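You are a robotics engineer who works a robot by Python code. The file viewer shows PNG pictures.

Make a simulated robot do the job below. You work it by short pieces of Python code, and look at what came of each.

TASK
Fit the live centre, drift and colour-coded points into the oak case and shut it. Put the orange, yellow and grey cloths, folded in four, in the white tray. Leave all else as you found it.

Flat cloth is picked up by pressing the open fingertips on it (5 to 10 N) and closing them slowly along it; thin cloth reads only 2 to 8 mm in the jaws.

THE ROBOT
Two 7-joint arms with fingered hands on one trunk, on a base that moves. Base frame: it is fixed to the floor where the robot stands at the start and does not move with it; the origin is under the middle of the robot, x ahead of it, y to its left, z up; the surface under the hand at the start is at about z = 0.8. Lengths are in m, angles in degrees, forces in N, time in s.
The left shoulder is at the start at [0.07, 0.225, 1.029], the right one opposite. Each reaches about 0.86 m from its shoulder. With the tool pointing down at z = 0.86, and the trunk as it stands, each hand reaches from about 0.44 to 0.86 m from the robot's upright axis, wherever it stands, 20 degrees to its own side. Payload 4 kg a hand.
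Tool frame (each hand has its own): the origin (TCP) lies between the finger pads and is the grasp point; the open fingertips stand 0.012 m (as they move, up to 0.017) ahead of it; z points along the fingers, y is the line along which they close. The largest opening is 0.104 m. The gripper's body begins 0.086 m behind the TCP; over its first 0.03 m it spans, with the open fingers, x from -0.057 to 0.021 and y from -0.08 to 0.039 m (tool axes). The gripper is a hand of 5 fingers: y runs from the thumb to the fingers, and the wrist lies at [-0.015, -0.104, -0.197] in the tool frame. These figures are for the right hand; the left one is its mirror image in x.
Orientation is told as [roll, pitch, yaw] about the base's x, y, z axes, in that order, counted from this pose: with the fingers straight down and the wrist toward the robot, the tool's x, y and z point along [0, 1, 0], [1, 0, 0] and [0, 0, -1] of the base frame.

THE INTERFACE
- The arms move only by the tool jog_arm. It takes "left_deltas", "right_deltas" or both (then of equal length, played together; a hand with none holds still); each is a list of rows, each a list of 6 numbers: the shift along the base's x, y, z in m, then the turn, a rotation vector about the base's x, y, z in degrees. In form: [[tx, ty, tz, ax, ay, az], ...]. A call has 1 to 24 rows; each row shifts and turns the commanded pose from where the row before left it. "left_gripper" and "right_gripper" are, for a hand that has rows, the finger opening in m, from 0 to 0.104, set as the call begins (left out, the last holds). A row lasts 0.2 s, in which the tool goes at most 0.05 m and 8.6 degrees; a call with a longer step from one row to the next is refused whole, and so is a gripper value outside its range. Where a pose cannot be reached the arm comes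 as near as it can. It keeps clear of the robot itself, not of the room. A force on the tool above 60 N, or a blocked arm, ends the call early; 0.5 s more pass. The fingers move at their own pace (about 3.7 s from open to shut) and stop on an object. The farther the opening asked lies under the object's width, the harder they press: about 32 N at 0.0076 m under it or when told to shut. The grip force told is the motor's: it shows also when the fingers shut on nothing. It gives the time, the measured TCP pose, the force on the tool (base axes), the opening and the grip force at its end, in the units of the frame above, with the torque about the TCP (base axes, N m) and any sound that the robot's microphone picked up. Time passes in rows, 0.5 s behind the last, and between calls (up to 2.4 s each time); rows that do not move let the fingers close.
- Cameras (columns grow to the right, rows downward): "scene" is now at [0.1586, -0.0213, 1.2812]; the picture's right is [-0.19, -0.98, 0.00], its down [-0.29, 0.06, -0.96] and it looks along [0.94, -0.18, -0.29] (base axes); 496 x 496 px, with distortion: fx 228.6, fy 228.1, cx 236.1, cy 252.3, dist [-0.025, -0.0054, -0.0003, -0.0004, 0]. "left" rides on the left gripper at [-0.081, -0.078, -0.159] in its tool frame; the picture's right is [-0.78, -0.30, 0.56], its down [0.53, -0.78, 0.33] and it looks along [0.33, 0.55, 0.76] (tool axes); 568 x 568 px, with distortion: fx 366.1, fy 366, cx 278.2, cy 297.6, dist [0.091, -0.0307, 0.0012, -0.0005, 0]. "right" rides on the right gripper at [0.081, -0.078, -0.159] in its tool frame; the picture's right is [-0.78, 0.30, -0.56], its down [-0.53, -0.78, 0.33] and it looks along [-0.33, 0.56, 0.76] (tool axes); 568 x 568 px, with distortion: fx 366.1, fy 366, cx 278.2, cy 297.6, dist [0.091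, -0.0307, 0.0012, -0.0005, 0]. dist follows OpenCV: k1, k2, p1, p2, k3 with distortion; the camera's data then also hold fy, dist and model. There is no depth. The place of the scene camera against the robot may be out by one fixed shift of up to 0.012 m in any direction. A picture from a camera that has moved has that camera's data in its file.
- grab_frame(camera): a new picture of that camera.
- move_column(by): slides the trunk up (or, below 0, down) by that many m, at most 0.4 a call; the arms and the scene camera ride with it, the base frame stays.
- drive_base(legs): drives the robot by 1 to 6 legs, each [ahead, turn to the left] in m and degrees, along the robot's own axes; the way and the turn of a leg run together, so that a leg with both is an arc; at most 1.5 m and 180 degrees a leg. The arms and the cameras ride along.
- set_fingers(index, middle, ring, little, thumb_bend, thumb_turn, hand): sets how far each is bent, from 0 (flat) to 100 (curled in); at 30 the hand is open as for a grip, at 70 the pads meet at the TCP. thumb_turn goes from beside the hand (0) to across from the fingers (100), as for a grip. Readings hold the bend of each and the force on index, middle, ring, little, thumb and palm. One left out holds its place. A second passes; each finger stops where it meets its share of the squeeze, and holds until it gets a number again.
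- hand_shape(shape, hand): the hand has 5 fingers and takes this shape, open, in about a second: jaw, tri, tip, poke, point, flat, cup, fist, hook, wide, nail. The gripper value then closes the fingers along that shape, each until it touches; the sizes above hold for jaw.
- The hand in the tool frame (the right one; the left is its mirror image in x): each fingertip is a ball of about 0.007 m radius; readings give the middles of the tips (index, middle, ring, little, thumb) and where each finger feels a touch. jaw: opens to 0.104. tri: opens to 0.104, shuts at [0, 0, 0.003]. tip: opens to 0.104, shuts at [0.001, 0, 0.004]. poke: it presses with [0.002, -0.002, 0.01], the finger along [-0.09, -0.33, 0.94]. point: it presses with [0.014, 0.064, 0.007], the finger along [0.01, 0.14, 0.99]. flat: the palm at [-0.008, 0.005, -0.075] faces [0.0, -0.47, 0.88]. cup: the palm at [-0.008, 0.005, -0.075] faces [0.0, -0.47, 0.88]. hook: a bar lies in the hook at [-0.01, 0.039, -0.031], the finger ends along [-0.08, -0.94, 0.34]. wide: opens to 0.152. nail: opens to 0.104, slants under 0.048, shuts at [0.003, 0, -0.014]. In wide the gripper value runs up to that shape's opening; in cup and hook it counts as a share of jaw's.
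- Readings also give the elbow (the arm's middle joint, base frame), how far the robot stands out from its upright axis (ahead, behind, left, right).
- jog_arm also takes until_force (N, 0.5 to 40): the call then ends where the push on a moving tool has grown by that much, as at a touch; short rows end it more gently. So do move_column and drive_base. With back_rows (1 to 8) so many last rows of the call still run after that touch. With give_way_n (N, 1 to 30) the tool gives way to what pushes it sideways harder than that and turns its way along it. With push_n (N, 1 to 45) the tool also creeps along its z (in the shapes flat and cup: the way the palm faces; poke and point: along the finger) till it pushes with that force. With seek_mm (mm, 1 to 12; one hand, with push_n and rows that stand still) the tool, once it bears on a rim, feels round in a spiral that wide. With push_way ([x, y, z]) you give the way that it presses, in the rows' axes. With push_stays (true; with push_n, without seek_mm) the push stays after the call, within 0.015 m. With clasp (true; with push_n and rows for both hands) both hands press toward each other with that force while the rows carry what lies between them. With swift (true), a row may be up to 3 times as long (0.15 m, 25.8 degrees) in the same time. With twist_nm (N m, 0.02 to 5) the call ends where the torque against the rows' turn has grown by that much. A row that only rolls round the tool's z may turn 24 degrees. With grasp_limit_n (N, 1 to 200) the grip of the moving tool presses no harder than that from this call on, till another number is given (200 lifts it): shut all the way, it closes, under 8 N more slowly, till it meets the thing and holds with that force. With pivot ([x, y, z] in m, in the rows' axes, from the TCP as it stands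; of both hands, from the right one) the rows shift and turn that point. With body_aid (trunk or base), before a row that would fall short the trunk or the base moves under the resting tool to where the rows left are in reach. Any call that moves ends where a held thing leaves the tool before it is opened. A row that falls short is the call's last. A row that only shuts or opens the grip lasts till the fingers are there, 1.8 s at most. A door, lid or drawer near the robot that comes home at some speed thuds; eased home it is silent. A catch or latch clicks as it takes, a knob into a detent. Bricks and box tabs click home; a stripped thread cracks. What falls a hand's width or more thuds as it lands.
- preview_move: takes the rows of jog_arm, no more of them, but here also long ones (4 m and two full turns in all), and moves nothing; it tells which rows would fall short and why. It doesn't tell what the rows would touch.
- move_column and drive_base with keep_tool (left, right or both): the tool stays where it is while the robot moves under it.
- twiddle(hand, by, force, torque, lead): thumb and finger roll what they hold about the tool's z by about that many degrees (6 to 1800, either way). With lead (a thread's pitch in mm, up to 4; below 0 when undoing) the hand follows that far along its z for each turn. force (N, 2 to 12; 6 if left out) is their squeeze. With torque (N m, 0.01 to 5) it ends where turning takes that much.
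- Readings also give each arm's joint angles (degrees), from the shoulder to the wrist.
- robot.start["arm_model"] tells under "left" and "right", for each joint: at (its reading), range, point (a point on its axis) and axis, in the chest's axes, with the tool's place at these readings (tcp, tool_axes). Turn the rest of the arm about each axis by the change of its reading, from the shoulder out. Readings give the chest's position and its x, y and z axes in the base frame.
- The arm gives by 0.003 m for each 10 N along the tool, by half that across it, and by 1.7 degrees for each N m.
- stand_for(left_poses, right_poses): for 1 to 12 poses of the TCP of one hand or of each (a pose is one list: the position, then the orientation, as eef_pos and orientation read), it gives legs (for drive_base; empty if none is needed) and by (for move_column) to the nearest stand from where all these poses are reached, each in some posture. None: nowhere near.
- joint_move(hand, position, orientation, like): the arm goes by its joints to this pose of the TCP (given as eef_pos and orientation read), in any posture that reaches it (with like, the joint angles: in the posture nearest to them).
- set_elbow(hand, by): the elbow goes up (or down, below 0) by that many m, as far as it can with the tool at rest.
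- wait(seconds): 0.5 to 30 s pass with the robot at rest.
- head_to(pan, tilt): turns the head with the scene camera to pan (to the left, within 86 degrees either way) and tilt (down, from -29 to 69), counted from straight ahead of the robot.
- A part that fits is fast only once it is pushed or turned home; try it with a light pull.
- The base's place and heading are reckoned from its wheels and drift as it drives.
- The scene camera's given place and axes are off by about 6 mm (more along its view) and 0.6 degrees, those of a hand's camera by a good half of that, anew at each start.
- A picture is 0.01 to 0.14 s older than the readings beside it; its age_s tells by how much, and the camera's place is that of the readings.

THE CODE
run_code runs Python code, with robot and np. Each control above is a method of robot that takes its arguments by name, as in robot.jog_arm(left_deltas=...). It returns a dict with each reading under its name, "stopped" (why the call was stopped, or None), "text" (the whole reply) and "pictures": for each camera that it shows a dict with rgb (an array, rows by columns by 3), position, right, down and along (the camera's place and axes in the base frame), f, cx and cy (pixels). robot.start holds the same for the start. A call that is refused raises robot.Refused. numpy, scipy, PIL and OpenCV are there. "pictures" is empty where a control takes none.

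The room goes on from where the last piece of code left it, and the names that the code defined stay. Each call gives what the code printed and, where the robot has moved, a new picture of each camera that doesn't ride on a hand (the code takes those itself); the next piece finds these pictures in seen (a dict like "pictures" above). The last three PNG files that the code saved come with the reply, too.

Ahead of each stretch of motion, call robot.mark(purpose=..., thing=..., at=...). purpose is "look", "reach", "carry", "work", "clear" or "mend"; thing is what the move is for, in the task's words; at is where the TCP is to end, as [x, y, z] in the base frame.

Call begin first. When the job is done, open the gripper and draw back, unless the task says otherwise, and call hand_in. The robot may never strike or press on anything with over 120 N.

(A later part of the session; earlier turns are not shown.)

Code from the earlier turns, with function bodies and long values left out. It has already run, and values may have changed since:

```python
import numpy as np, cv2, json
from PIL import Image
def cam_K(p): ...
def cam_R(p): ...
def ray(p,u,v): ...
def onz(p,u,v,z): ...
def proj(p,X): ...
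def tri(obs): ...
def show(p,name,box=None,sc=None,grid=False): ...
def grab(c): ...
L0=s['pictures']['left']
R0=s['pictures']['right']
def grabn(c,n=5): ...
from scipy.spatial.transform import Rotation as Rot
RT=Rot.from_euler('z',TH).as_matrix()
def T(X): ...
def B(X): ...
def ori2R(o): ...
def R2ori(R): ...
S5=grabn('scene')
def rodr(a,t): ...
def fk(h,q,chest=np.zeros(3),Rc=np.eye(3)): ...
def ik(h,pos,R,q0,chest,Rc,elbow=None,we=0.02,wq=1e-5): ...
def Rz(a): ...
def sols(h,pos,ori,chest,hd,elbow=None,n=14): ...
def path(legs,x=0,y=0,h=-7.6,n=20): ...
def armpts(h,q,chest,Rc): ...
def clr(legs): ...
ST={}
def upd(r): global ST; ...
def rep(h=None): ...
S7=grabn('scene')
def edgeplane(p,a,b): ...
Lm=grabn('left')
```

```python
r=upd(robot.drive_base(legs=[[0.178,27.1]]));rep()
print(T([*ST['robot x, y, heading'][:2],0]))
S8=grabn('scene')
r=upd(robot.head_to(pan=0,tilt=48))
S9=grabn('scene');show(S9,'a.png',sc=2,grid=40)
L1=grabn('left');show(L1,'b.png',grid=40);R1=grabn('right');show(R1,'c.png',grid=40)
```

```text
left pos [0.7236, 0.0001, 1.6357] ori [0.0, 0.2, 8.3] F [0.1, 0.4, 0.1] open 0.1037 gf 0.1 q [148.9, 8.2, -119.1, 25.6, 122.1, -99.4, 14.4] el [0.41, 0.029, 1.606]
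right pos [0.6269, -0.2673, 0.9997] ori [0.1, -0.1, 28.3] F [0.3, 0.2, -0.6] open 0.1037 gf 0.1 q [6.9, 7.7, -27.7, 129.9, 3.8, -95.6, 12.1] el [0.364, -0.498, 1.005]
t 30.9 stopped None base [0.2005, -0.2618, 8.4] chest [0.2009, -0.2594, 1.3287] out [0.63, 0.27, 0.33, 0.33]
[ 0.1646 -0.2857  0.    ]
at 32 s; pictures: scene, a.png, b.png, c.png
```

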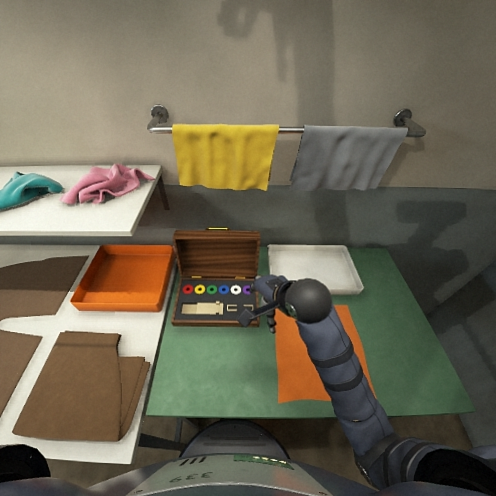

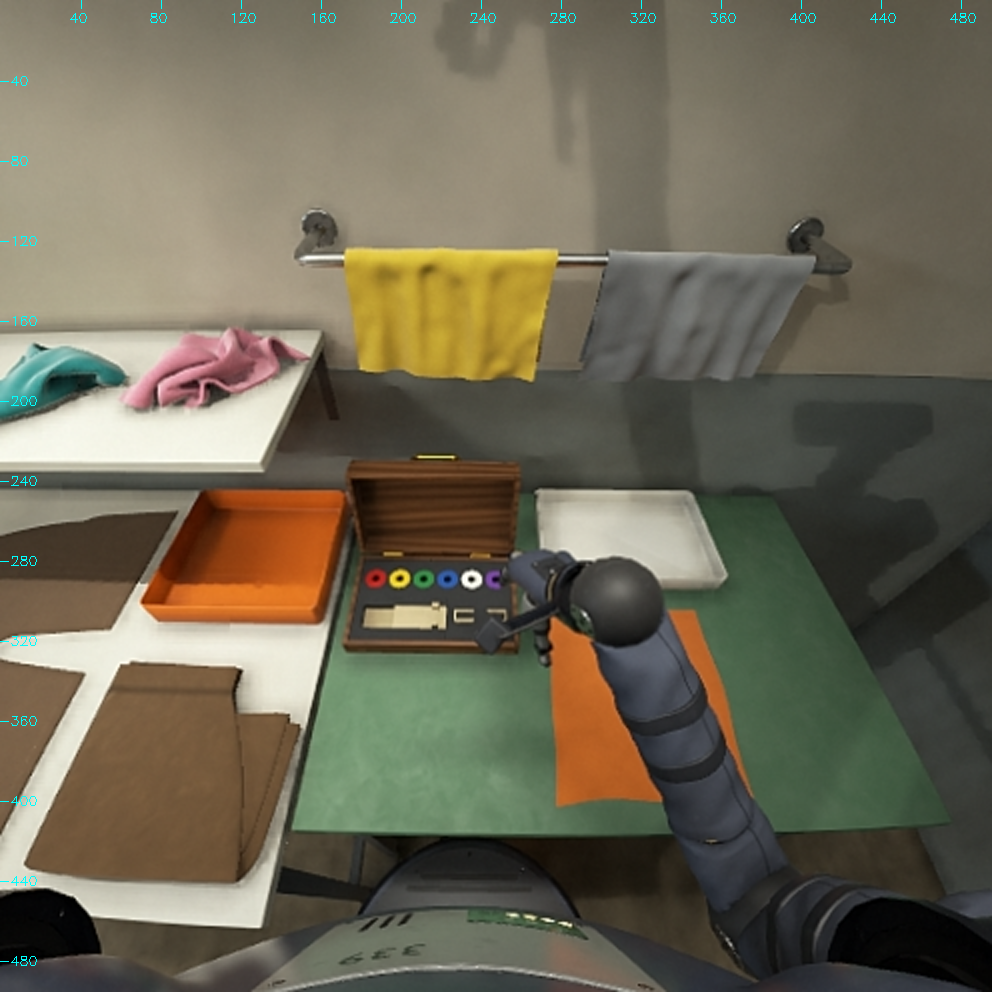

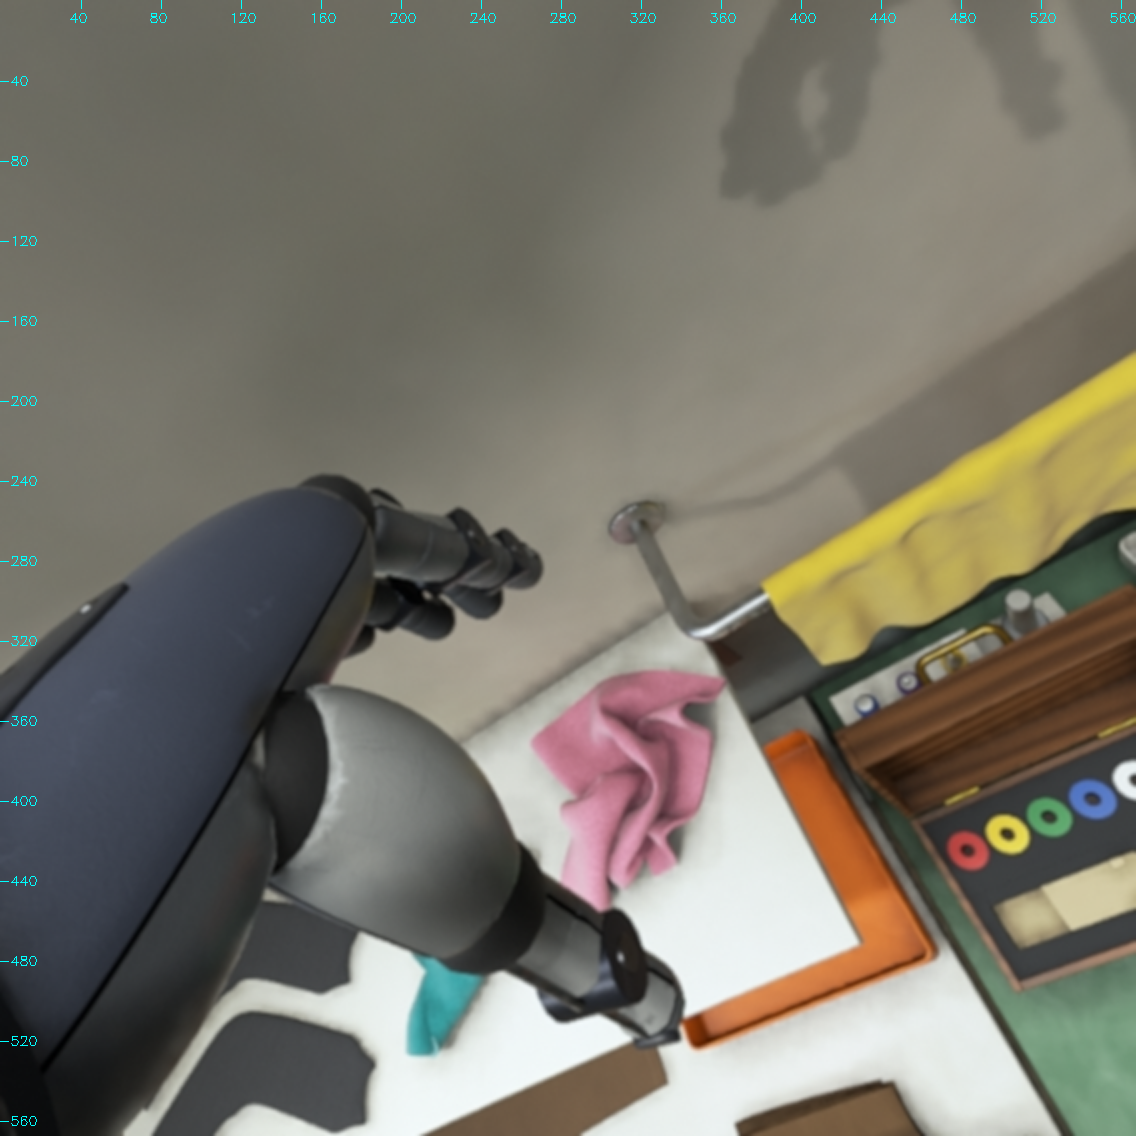

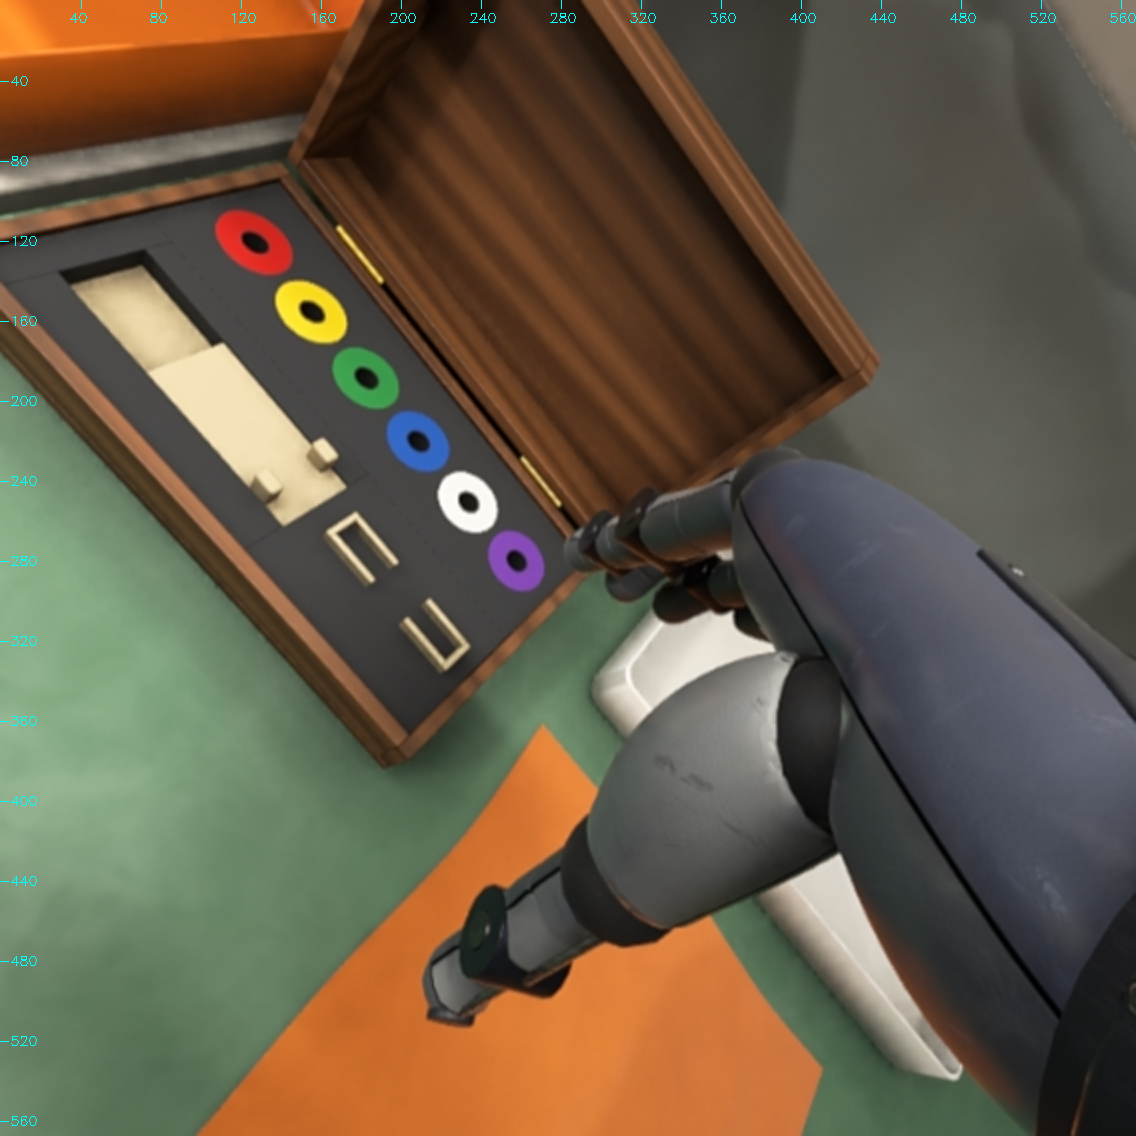

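```python
L1=grabn('left',10)
show(L1,'a.png',(400,270,568,400),sc=8,grid=10)
def refine(p,u,v,r=7):
    g=p['rgb'].astype(float).max(2);u0,v0=int(round(u)),int(round(v))
    w=g[v0-r:v0+r+1,u0-r:u0+r+1];yy,xx=np.mgrid[v0-r:v0+r+1,u0-r:u0+r+1]
    m=np.clip(np.percentile(w,70)*.8-w,0,None)*((xx-u)**2+(yy-v)**2<=r*r);return (m*xx).sum()/m.sum(),(m*yy).sum()/m.sum()
names=['red','yellow','green','blue','white','purple']
r1=[(127,121),(156,156),(183,188),(209,220),(234,250),(258,280)]
l1=[(483.5,425),(503.5,417),(524.5,408),(546,399.5),(566,390),None]
s9=[(187.5,289),(199.7,289),(211.5,289),(223.5,289),(235.5,289.3),(247,289.5)]
for n,a,b,c in zip(names,r1,l1,s9):
    a=refine(R1,*a,r=9)
    ob=[(R1,*a),(S9,*c)]+([(L1,*b)] if b else [])
    X,e=tri(ob);print(n,T(X),e,T(onz(R1,*a,.838)))
print('centre top',T(tri([(L1,509,301),(Lm,334,355.5)])[0]),T(tri([(L1,509,301),(L0,508,91)])[0]))
print('stand',[T(onz(L1,*uv,.83)) for uv in[(415,348),(525,297)]])
print('pts',[T(onz(L1,*uv,.85)) for uv in[(433,352),(454,341),(478,330)]])
print('front edge',T(onz(S9,146.5,415,.8)),T(onz(S9,473,411,.8)),'back',T(onz(S9,386,247.5,.8)))
print('lid',T(tri([(R1,432,187),(S9,259,238)])[0]),T(tri([(R1,439,180),(S9,260,231)])[0]))
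print('case fr',T(tri([(R1,203,379),(S9,259,322)])[0]),T(onz(R1,194,383,.8)),T(tri([(L1,509,493),(S9,172.5,322)])[0]))
```

```text
red [ 0.7443 -0.1021  0.8365] [0.0023, 0.0023, 0.0037] [ 0.7427 -0.1056  0.838 ]
yellow [ 0.7443 -0.145   0.8374] [0.0022, 0.0026, 0.0039] [ 0.7431 -0.1477  0.838 ]
green [ 0.7451 -0.1875  0.8374] [0.0021, 0.0022, 0.0027] [ 0.7435 -0.1899  0.838 ]
blue [ 0.7451 -0.2298  0.8381] [0.0023, 0.0023, 0.003] [ 0.744 -0.232  0.838]
white [ 0.7484 -0.2711  0.8335] [0.0027, 0.0022, 0.0046] [ 0.7446 -0.2741  0.838 ]
purple [ 0.7536 -0.3153  0.8274] [0.0014, 0.0014] [ 0.745  -0.3161  0.838 ]
centre top [ 0.9305 -0.2813  0.9131] [ 0.9209 -0.275   0.9441]
stand [array([ 0.9573, -0.0564,  0.83  ]), array([ 0.9485, -0.3199,  0.83  ])]
pts [array([ 0.9223, -0.0907,  0.85  ]), array([ 0.9237, -0.1444,  0.85  ]), array([ 0.9222, -0.2008,  0.85  ])]
front edge [ 0.3773 -0.0446  0.8   ] [ 0.3827 -0.927   0.8   ] back [ 0.9947 -0.9313  0.8   ]
lid [ 0.8298 -0.3466  1.0117] [ 0.8731 -0.3517  1.0024]
case fr [ 0.5969 -0.3429  0.8979] [ 0.6281 -0.3551  0.8   ] [ 0.6195 -0.0736  0.8412]
at 32 s; pictures: a.png
```

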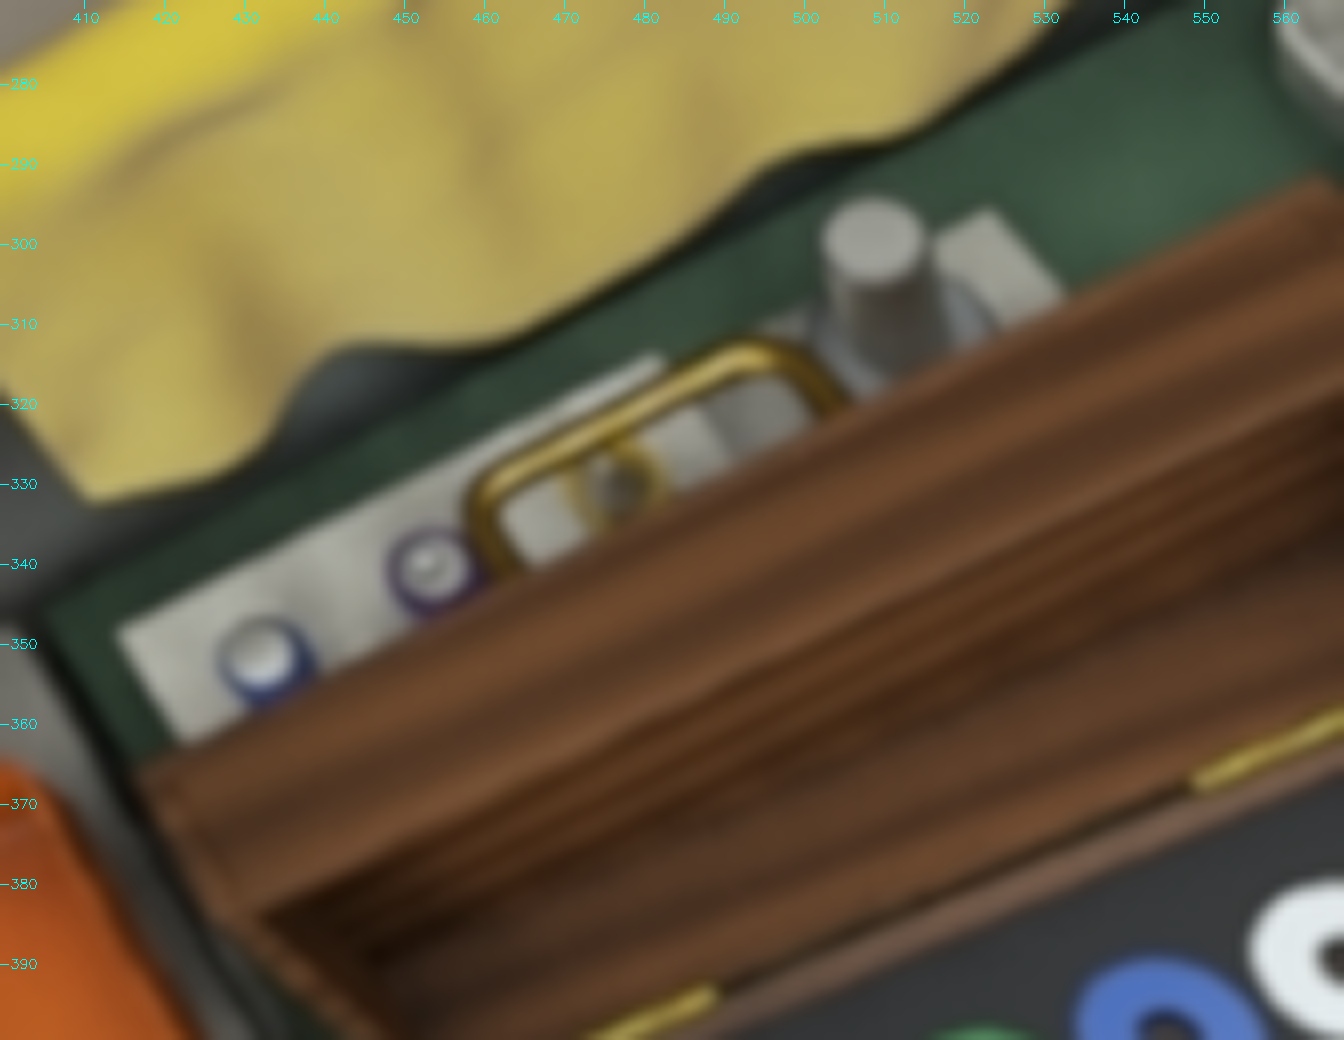

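```python
R1=grabn('right',8)
show(R1,'a.png',(90,190,270,400),sc=6,grid=10)
def ortho(p,x0,x1,y0,y1,z,res=0.0005,name=None,step=0.02):
    xs=np.arange(x1,x0,-res);ys=np.arange(y1,y0,-res)
    X,Y=np.meshgrid(xs,ys,indexing='ij');P=B(np.stack([X.ravel(),Y.ravel(),np.full(X.size,z)],1))
    c=(P-np.array(p['position']))@cam_R(p).T;x=c[:,0]/c[:,2];y=c[:,1]/c[:,2];r2=x*x+y*y;k=p['dist']
    f=1+k[0]*r2+k[1]*r2**2
    u=(x*f+2*k[2]*x*y+k[3]*(r2+2*x*x))*p['f']+p['cx'];v=(y*f+k[2]*(r2+2*y*y)+2*k[3]*x*y)*p['fy']+p['cy']
    bad=(c[:,2]<=0)|(r2>2.6);u[bad]=-9
    o=cv2.remap(p['rgb'],u.reshape(X.shape).astype(np.float32),v.reshape(X.shape).astype(np.float32),cv2.INTER_CUBIC)
    if name:
        o2=o.copy()
        for xx in np.arange(np.ceil(x0/step)*step,x1,step):
            r_=int(round((x1-xx)/res));cv2.line(o2,(0,r_),(10,r_),(0,255,255),1);cv2.putText(o2,'%.2f'%xx,(12,r_+4),0,.42,(0,255,255),1)
            for yy in np.arange(np.ceil(y0/step)*step,y1,step):
                c_=int(round((y1-yy)/res));cv2.circle(o2,(c_,r_),1,(0,255,255),-1)
        for yy in np.arange(np.ceil(y0/step)*step,y1,step):
            c_=int(round((y1-yy)/res));cv2.line(o2,(c_,0),(c_,10),(0,255,255),1);cv2.putText(o2,'%.2f'%yy,(c_-20,24),0,.42,(0,255,255),1)
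        Image.fromarray(o2).save(name)
    return o
ortho(R1,.60,.82,-.40,0.0,.838,res=.0003,name='b.png')
ortho(L1,.60,.82,-.40,0.0,.838,res=.0003,name='c.png');
```

```text
at 32 s; pictures: a.png, b.png, c.png
```

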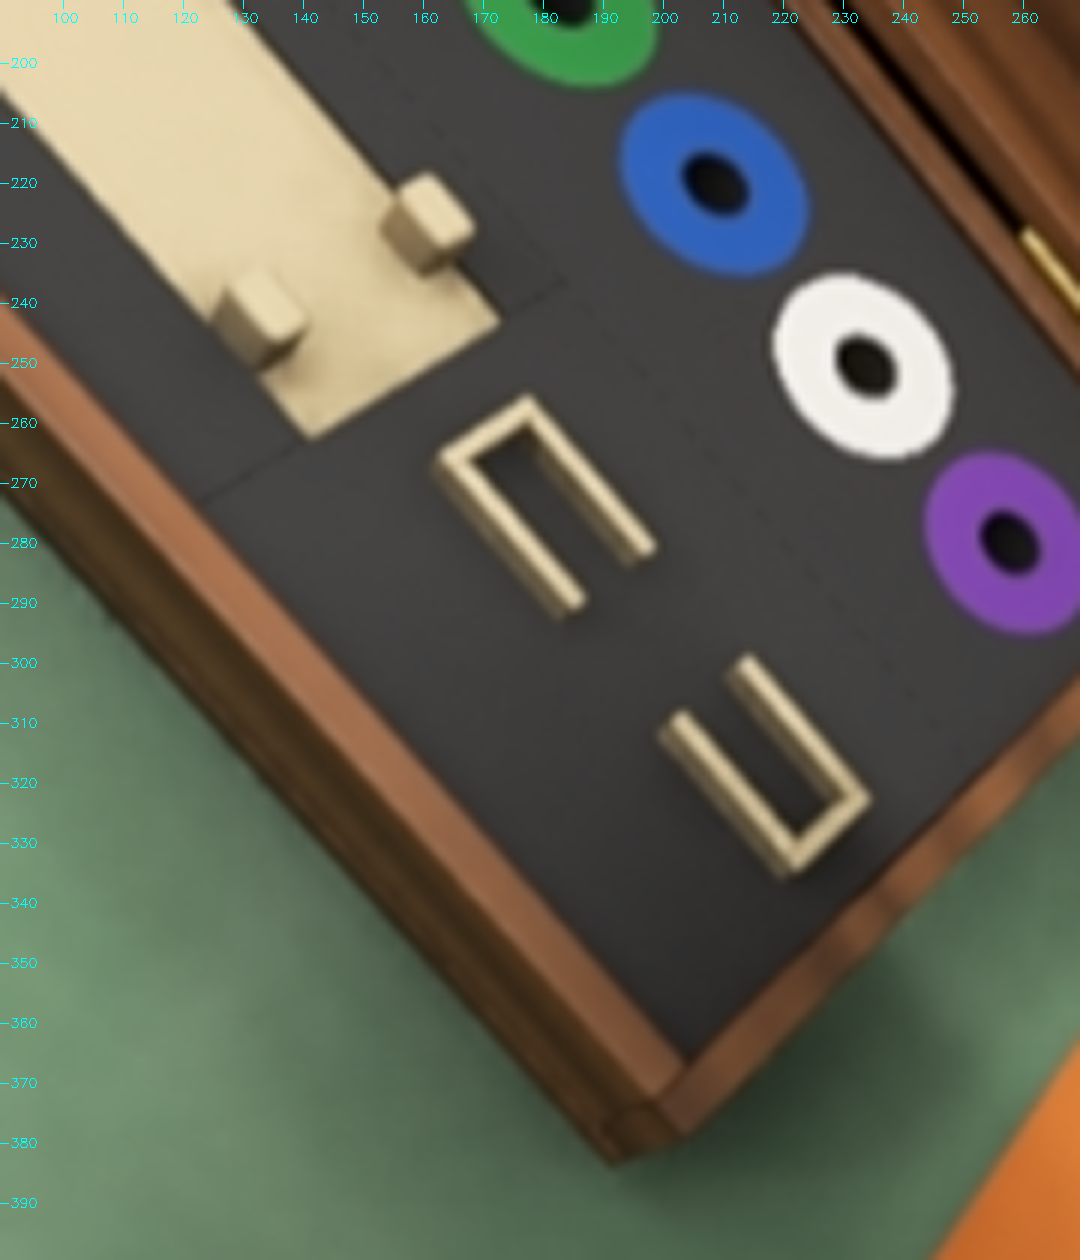

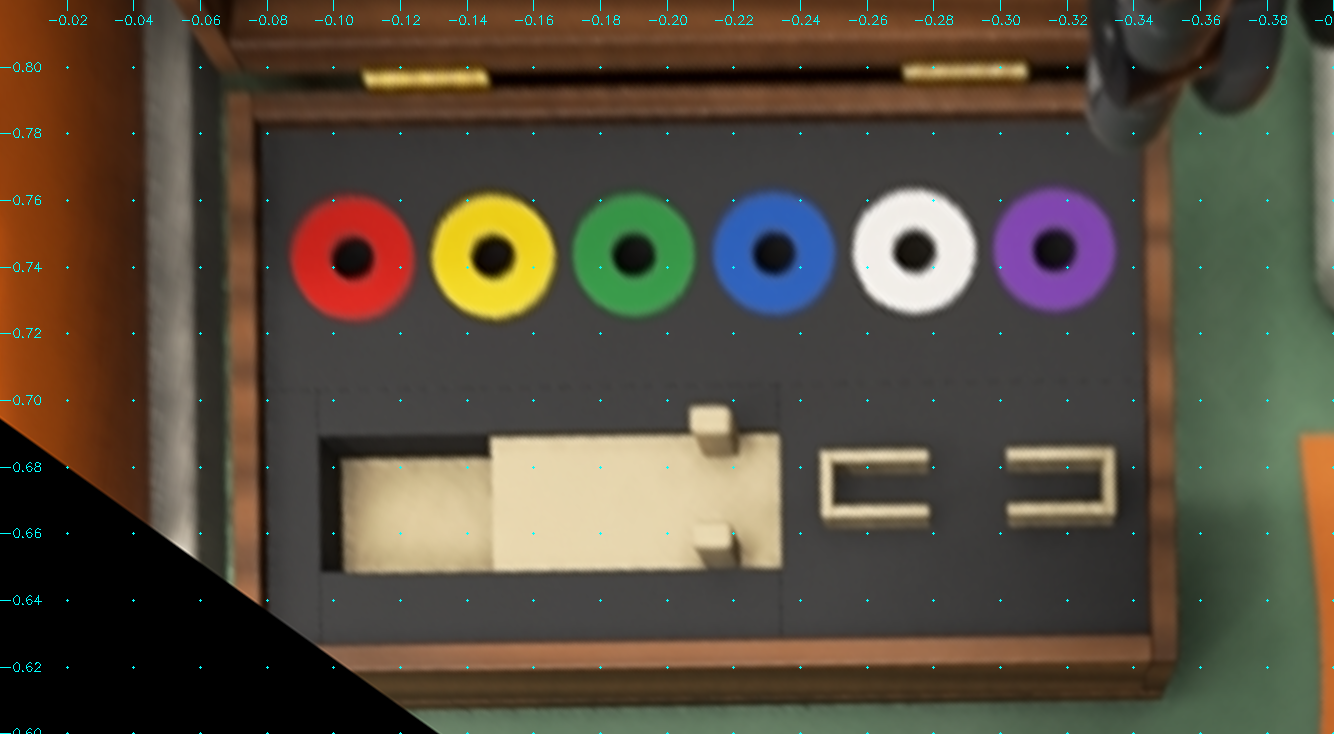

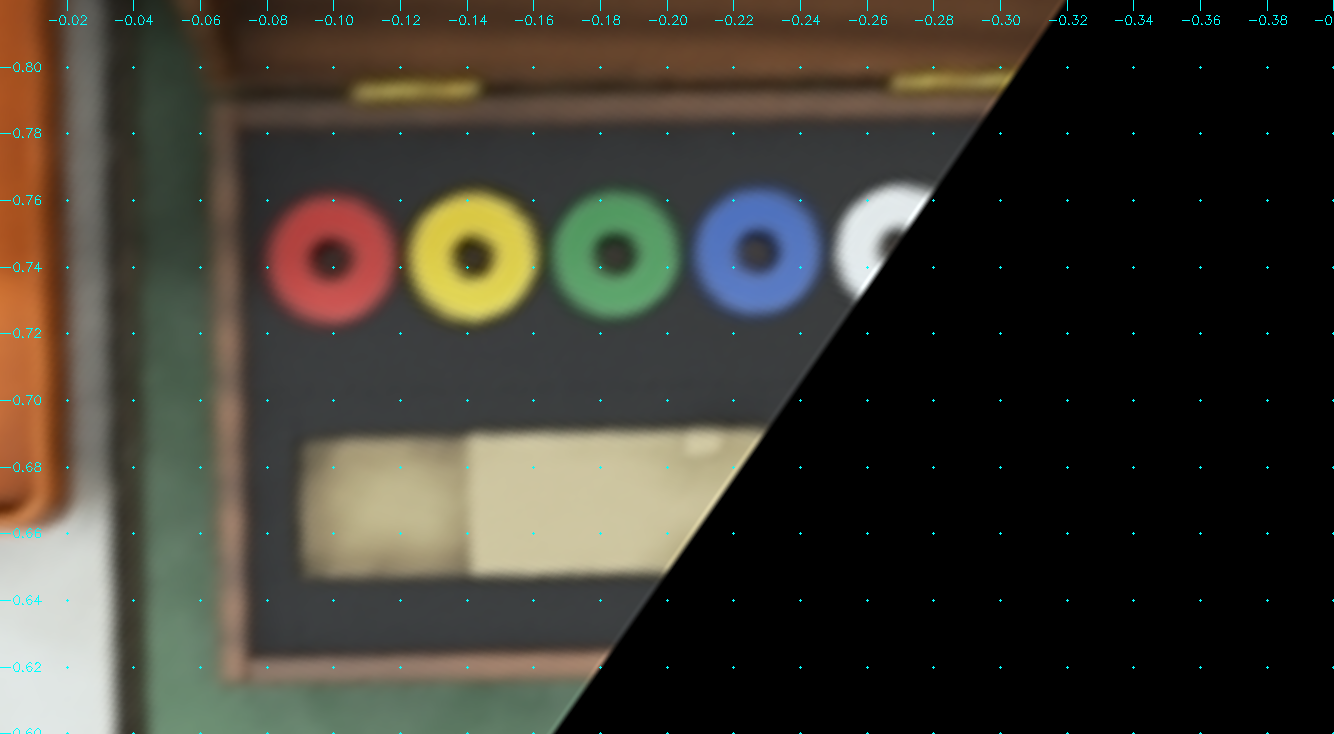

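```python
from scipy.spatial.transform import Slerp
def RT_(roll=0,pitch=0,yaw=0):   # orientation given in table axes -> base-frame tool matrix
    return RT@ori2R([roll,pitch,yaw])
def cur(h): return np.array(ST[h+'_eef_pos'],float),ori2R(ST[h+'_orientation'])
def curT(h): return T(cur(h)[0])
def oriT(h): return R2ori(RT.T@cur(h)[1])
def delta(p0,R0,p1,R1): return [*map(float,p1-p0),*map(float,Rot.from_matrix(R1@R0.T).as_rotvec(degrees=True))]
def prev(h,wps):
    p,R=cur(h);rows=[]
    for pt,Rr in wps:
        pb=B(pt);rows.append(delta(p,R,pb,Rr));p,R=pb,Rr
    r=robot.preview_move(**{h+'_deltas':rows});print(r['text'].split('\n'+h+' fingertips')[0])
Rp=RT_(0,-11,0)
for x in(.50,.475,.45,.42):
    prev('right',[([.655,-.221,.84],Rp),([x,-.221,.84],Rp)])
```

```text
every row is in reach
every row is in reach
every row is in reach
every row is in reach
at 32 s; pictures: scene
```

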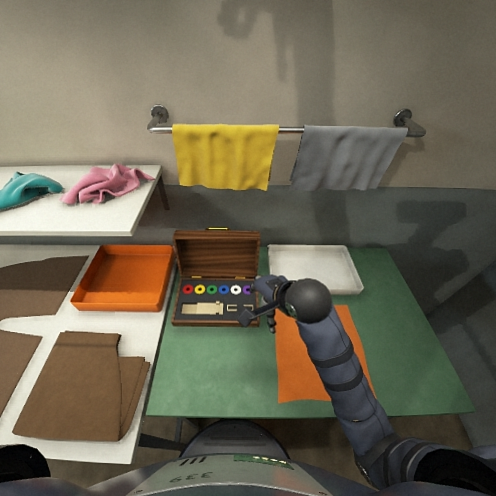

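```python
def ang(Ra,Rb): return np.degrees(np.linalg.norm(Rot.from_matrix(Rb@Ra.T).as_rotvec()))
def dense(h,wps,blend=0.03,start=None):
    p,R=cur(h) if start is None else start
    P=[p];Rs=[R]
    for w in wps:
        P.append(B(w[0]) if w[0] is not None else P[-1]);Rs.append(w[1] if len(w)>1 and w[1] is not None else Rs[-1])
    L=[max(np.linalg.norm(P[i+1]-P[i]),ang(Rs[i],Rs[i+1])*0.05/8.6,1e-5) for i in range(len(P)-1)]
    S=np.concatenate([[0],np.cumsum(L)]);P=np.array(P);sl=Slerp(S,Rot.from_matrix(np.array(Rs)))
    def f(u):
        s_=u*S[-1];w=min(blend,s_,S[-1]-s_)
        ss=np.clip(s_+np.linspace(-w,w,9),0,S[-1])
        return np.array([np.interp(ss,S,P[:,k]).mean() for k in range(3)]),sl(ss).mean().as_matrix()
    return f,S[-1]
def prof(n,ease=True):
    w=np.ones(n)
    if ease and n>=4:
        w[0]=.5;w[-1]=.35
        if n>=7:w[1]=.85;w[-2]=.7
    return np.cumsum(w)/w.sum()
def mkrows(h,f,us):
    p,R=cur(h);rows=[]
    for u in us:
        p1,R1=f(min(u,1.));rows.append(delta(p,R,p1,R1));p,R=p1,R1
    return rows
def okrows(rows):
    a=np.array(rows);return np.linalg.norm(a[:,:3],axis=1).max()<=.0495 and np.linalg.norm(a[:,3:],axis=1).max()<=8.5
def plan(left=None,right=None,v=0.04,n=None,blend=.03,ease=True):
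    F={h:dense(h,w,blend) for h,w in(('left',left),('right',right)) if w}
    Lm_=max(x[1] for x in F.values());n_=n or 1
    while True:
        us=prof(n_,ease)
        if n or np.diff(np.concatenate([[0],us])).max()*Lm_<=v:
            rows={h:mkrows(h,F[h][0],us) for h in F}
            if all(okrows(x) for x in rows.values()): return rows
        n_+=1
def play(rows,lg=None,rg=None,hold=0,quiet=False,**kw):
    rows={h:x+[[0.]*6]*hold for h,x in rows.items()};n=len(next(iter(rows.values())))
    k=int(np.ceil(n/24));sz=int(np.ceil(n/k))
    for i in range(0,n,sz):
        a={h+'_deltas':x[i:i+sz] for h,x in rows.items()}
        if i==0:
            if lg is not None:a['left_gripper']=float(lg)
            if rg is not None:a['right_gripper']=float(rg)
        r=upd(robot.jog_arm(**a,**kw))
        if r['stopped']:break
    if not quiet:
        for h in rows: st(h)
        extra=[l for l in r['text'].split('\n') if not l.startswith(('time','left_','right_','trunk','robot x','stands','chest','head pan'))]
        print('t',r['time'],'stopped',r['stopped'],extra)
    return r
def st(h):
    print(h[0].upper(),'T',curT(h),'ori',np.round(oriT(h),1),'F',np.round(T(ST[h+'_force']),1),'op',ST[h+'_opening'],'gf',ST[h+'_finger_force'],'ff',ST[h+'_finger forces'],'el',np.round(T(ST[h+'_elbow']),3),'q',[round(x) for x in ST[h+'_joint angles']])
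def go(left=None,right=None,v=.04,n=None,blend=.03,ease=True,**kw):
    return play(plan(left,right,v,n,blend,ease),**kw)
def tips(h):
    p,R=cur(h);return T(np.array(ST[h+'_fingertips'])@R.T+p)
def mark(purpose,thing,atT): robot.mark(purpose=purpose,thing=thing,at=[round(float(x),4) for x in B(atT)])
mark('reach','oak case',[.657,-.221,.838])
go(right=[([.657,-.221,.885],Rp)],rg=0.098)
print(tips('right'))
R2=grabn('right');show(R2,'a.png',grid=40)
ortho(R2,.60,.82,-.40,0.0,.838,res=.0003,name='b.png');
```

```text
R T [ 0.6567 -0.221   0.8846] ori [  0.  -10.8  -0.1] F [-1.2 -0.7  1.4] op 0.0976 gf 0.0 ff [0.1, 0.0, 0.0, 0.0, 0.0, 0.0] el [ 0.338 -0.486  1.014] q [16, -1, -53, 92, -27, -74, 57]
t 33.8 stopped None ["right joints allow a turn about the tool's z of: [10.0, -210.0]"]
[[ 0.7111 -0.2152  0.8904]
 [ 0.7127 -0.232   0.892 ]
 [ 0.7116 -0.2472  0.8947]
 [ 0.7073 -0.2644  0.9121]
 [ 0.6005 -0.2202  0.8716]]
at 34 s; pictures: scene, a.png, b.png
```

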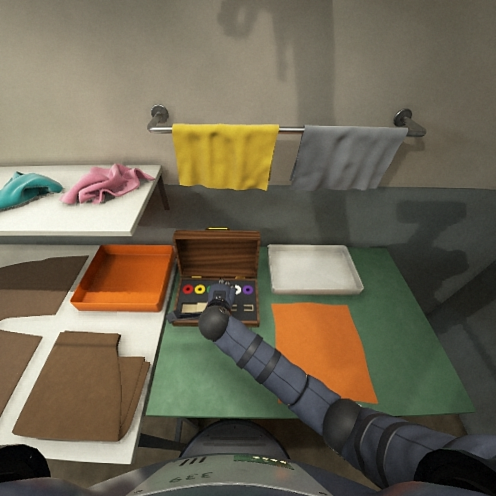

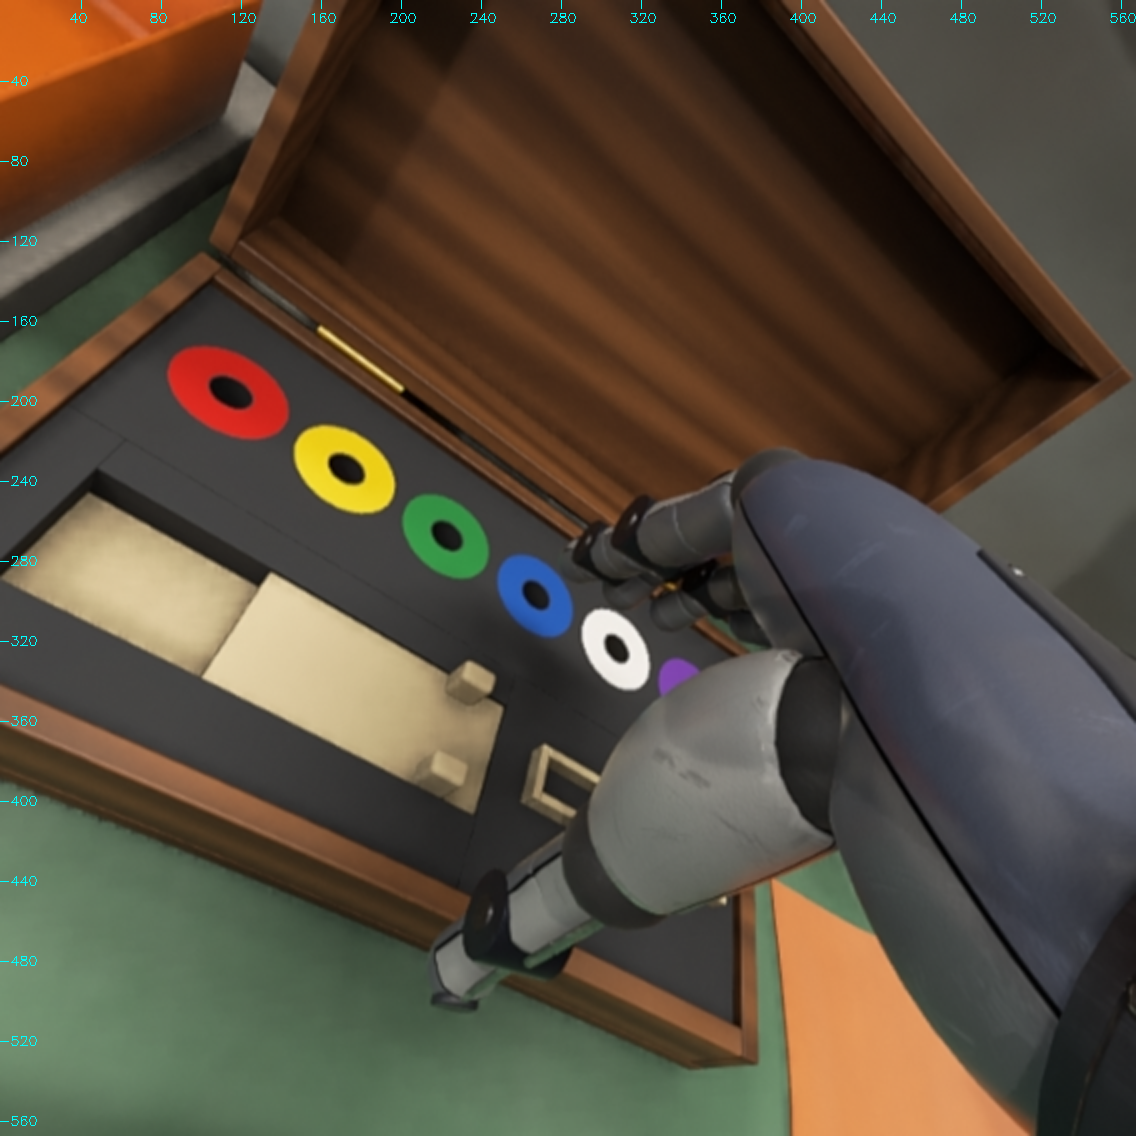

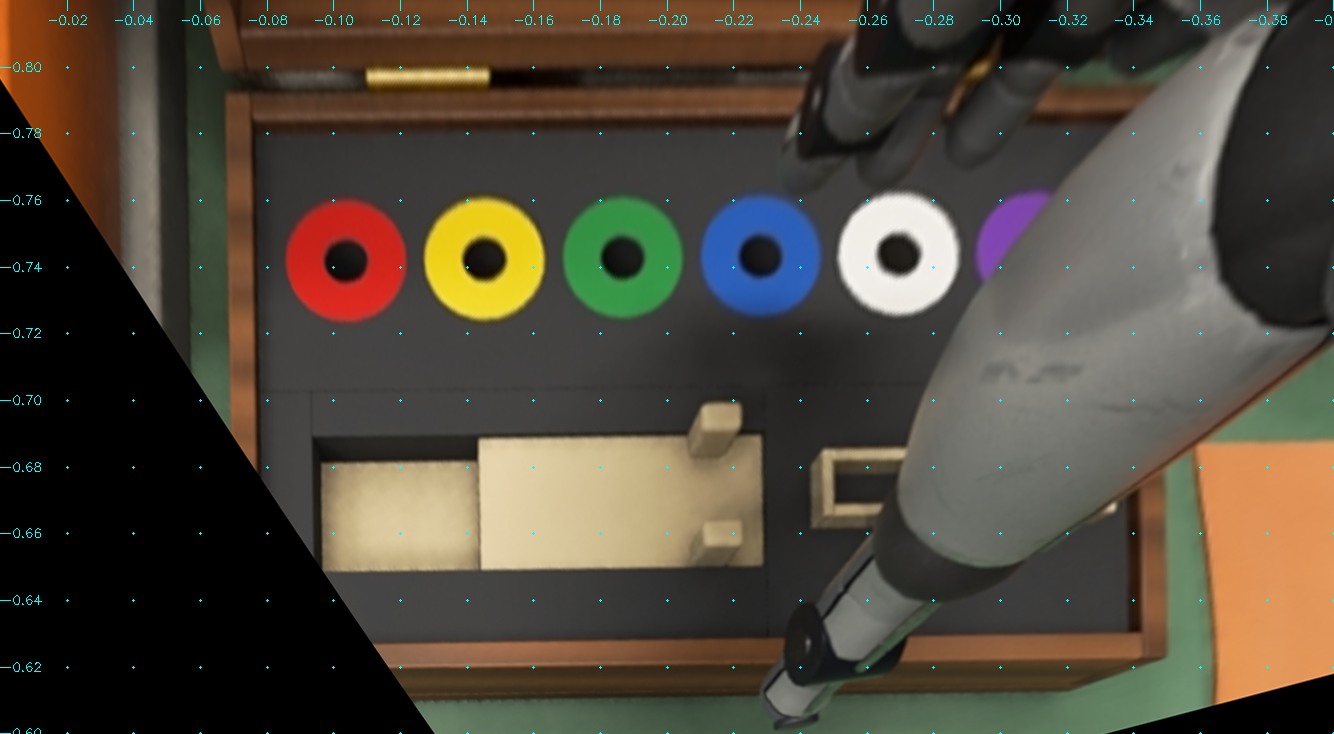

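```python
def holec(p,XT,z,rad=.0135):
    res=.0002;o=ortho(p,XT[0]-rad,XT[0]+rad,XT[1]-rad,XT[1]+rad,z,res=res).astype(float).max(2)
    n=o.shape[0];yy,xx=np.mgrid[:o.shape[0],:o.shape[1]];rr=np.hypot(xx-rad/res,yy-rad/res)*res
    ring=np.median(o[(rr>.010)&(rr<.013)]);dark=np.percentile(o[rr<.010],8)
    m=np.clip(((ring+dark)/2-o)/(ring-dark)*4+.5,0,1)*(rr<.012)
    cx,cy=(m*xx).sum()/m.sum(),(m*yy).sum()/m.sum()
    X=np.array([XT[0]+rad-cy*res,XT[1]+rad-cx*res,z]);return X,2*np.sqrt(m.sum()/np.pi)*res
H0={}
for i,n in enumerate(names[:5]):
    g=[.7435,-.105-.042*i]
    a,da=holec(R1,g,.838);b,db=holec(R2,[g[0],g[1]+.002],.838)
    X,e=tri([(R1,*proj(R1,B(a))),(R2,*proj(R2,B(b)))]);H0[n]=T(X);print(n,T(X),e,round(da,4),round(db,4))
print('rear lug top',T(tri([(R1,161.5,223.5),(R2,239,337)])[0]),'front',T(tri([(R1,134,239.5),(R2,223,383)])[0]))
print('front right top',T(tri([(R1,204,379),(R2,378,531)])[0]),'bottom',T(tri([(R1,191.5,384),(R2,344,534)])[0]))
print('back left top',T(tri([(R1,141,82),(R2,103,126)])[0]))
print('lid corner',T(tri([(R1,432,188),(R2,565,189)])[0]))
print('tips px',proj(R2,B(tips('right'))))
print('bed corners',T(tri([(R1,141.5,262.5),(R2,236,407)])[0]),T(tri([(R1,112,171.5),(R2,134,285)])[0]),T(tri([(R1,72,124.5),(R2,48,234)])[0]),T(tri([(R1,70,134),(R2,45,246)])[0]))
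```

```text
red [ 0.7466 -0.1027  0.8333] [0.0001, 0.0001] 0.0126 0.0129
yellow [ 0.7473 -0.1454  0.833 ] [0.0001, 0.0001] 0.0128 0.0129
green [ 0.7483 -0.188   0.8325] [0.0001, 0.0001] 0.0127 0.0129
blue [ 0.7491 -0.2308  0.8321] [0.0002, 0.0002] 0.0127 0.0128
white [ 0.7499 -0.2737  0.8318] [0.0002, 0.0002] 0.0127 0.0128
rear lug top [ 0.6903 -0.2133  0.8446] front [ 0.6573 -0.214   0.8424]
front right top [ 0.6244 -0.3537  0.834 ] bottom [ 0.6244 -0.3535  0.8033]
back left top [ 0.793  -0.0689  0.8376]
lid corner [ 0.8295 -0.3475  1.0103]
tips px [[290.1996 282.2274]
 [312.8334 293.9199]
 [333.393  305.9763]
 [373.6772 312.8749]
 [230.0265 482.885 ]]
bed corners [ 0.6547 -0.2325  0.8297] [ 0.6957 -0.1431  0.8281] [ 0.6925 -0.0925  0.8328] [ 0.6919 -0.0932  0.8215]
at 34 s; pictures: none, as the robot has not moved
```

```python
go(right=[([.659,-.2195,.845],Rp)],v=.025)
go(right=[([.659,-.2195,.829],Rp)],v=.003,ease=False,until_force=5)
print(tips('right'))
```

```text
R T [ 0.6594 -0.2192  0.8447] ori [  0.1 -11.3  -0. ] F [-2.1 -0.5 -0.1] op 0.0976 gf 0.1 ff [0.0, 0.0, 0.0, 0.1, 0.0, 0.1] el [ 0.334 -0.485  1.012] q [15, -1, -53, 85, -30, -68, 61]
t 34.7 stopped None ["right joints allow a turn about the tool's z of: [10.0, -180.0]"]
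R T [ 0.6595 -0.2202  0.8304] ori [  0.1 -10.9  -0.1] F [-1.1  1.3  1.8] op 0.0976 gf 0.0 ff [0.1, 1.5, 0.1, 0.0, 0.0, 0.1] el [ 0.333 -0.484  1.012] q [14, -1, -53, 82, -30, -66, 62]
t 36.2 stopped None ["right joints allow a turn about the tool's z of: [10.0, -170.0]"]
[[ 0.7139 -0.2144  0.8363]
 [ 0.7155 -0.2312  0.8379]
 [ 0.7144 -0.2464  0.8405]
 [ 0.7101 -0.2636  0.8579]
 [ 0.6034 -0.2194  0.8173]]
at 36 s; pictures: scene
```

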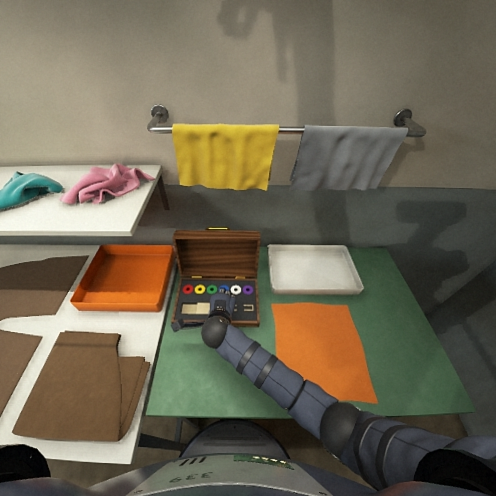

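```python
go(right=[([.659,-.2195,.8335],Rp)],n=1,hold=5,rg=0.055,grasp_limit_n=20)
print(tips('right'));print({k:v for k,v in ST.items() if 'touch' in k})
R3=grabn('right');show(R3,'a.png',(120,220,420,520),grid=20)
```

```text
R T [ 0.6579 -0.2193  0.8335] ori [  0.  -10.9  -0.1] F [-1.3  1.   1.6] op 0.0817 gf 20.4 ff [10.1, 4.2, 0.0, 0.1, 11.7, 0.0] el [ 0.336 -0.485  1.013] q [15, -1, -54, 83, -30, -66, 63]
t 37.4 stopped stopped in row 5 (right hand): the held thing left the tool; the commanded pose is now the measured one ["right joints allow a turn about the tool's z of: [10.0, -180.0]", 'stopped in row 5 (right hand): the held thing left the tool; the commanded pose is now the measured one']
[[ 0.7008 -0.213   0.8373]
 [ 0.6979 -0.2308  0.8384]
 [ 0.6971 -0.246   0.8416]
 [ 0.6969 -0.2619  0.8538]
 [ 0.6168 -0.2192  0.8209]]
{'right_touch': [[0.0059, 0.0387, 0.0024], [-0.0099, 0.0408, 0.0115], None, None, [-0.0001, -0.0371, 0.0056]]}
at 37 s; pictures: scene, a.png
```

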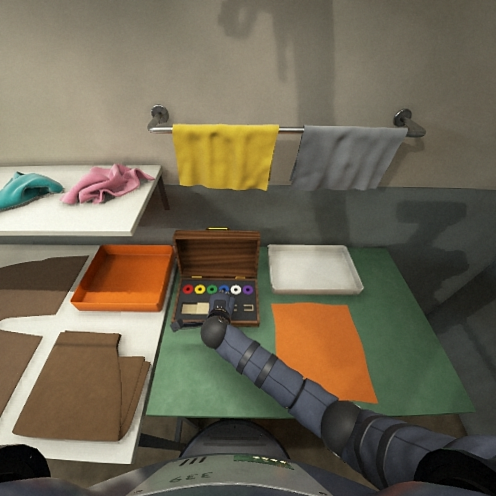

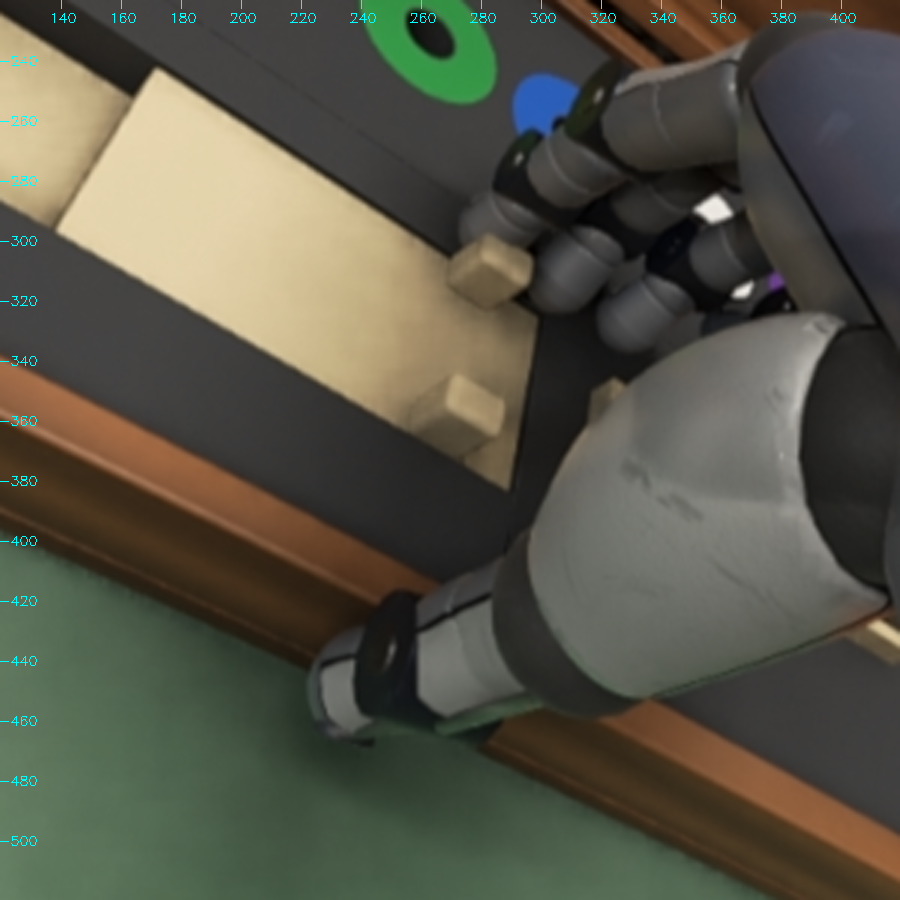

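```python
mark('work','oak case',[.465,-.2195,.8335])
go(right=[([.628,-.2195,.8335],Rp)],v=.005,ease=False,until_force=14)
print(tips('right'))
R3=grabn('right');show(R3,'a.png',grid=40)
```

```text
R T [ 0.6496 -0.2202  0.834 ] ori [ -0.4 -11.   -0.2] F [0.3 1.  2.6] op 0.0716 gf 20.0 ff [15.5, 5.1, 1.0, 0.1, 15.3, 0.1] el [ 0.328 -0.486  1.011] q [14, -1, -54, 85, -31, -68, 63]
t 38.9 stopped stopped in row 5 (right hand): the force on the tool changed by as much as was asked; the commanded pose now lies on the row's line, as far along as the tool got ["right joints allow a turn about the tool's z of: [10.0, -180.0]", "stopped in row 5 (right hand): the force on the tool changed by as much as was asked; the commanded pose now lies on the row's line, as far along as the tool got"]
[[ 0.692  -0.2125  0.8378]
 [ 0.6834 -0.2313  0.8379]
 [ 0.6817 -0.2477  0.8402]
 [ 0.683  -0.2638  0.8533]
 [ 0.6097 -0.2203  0.822 ]]
at 39 s; pictures: scene, a.png
```

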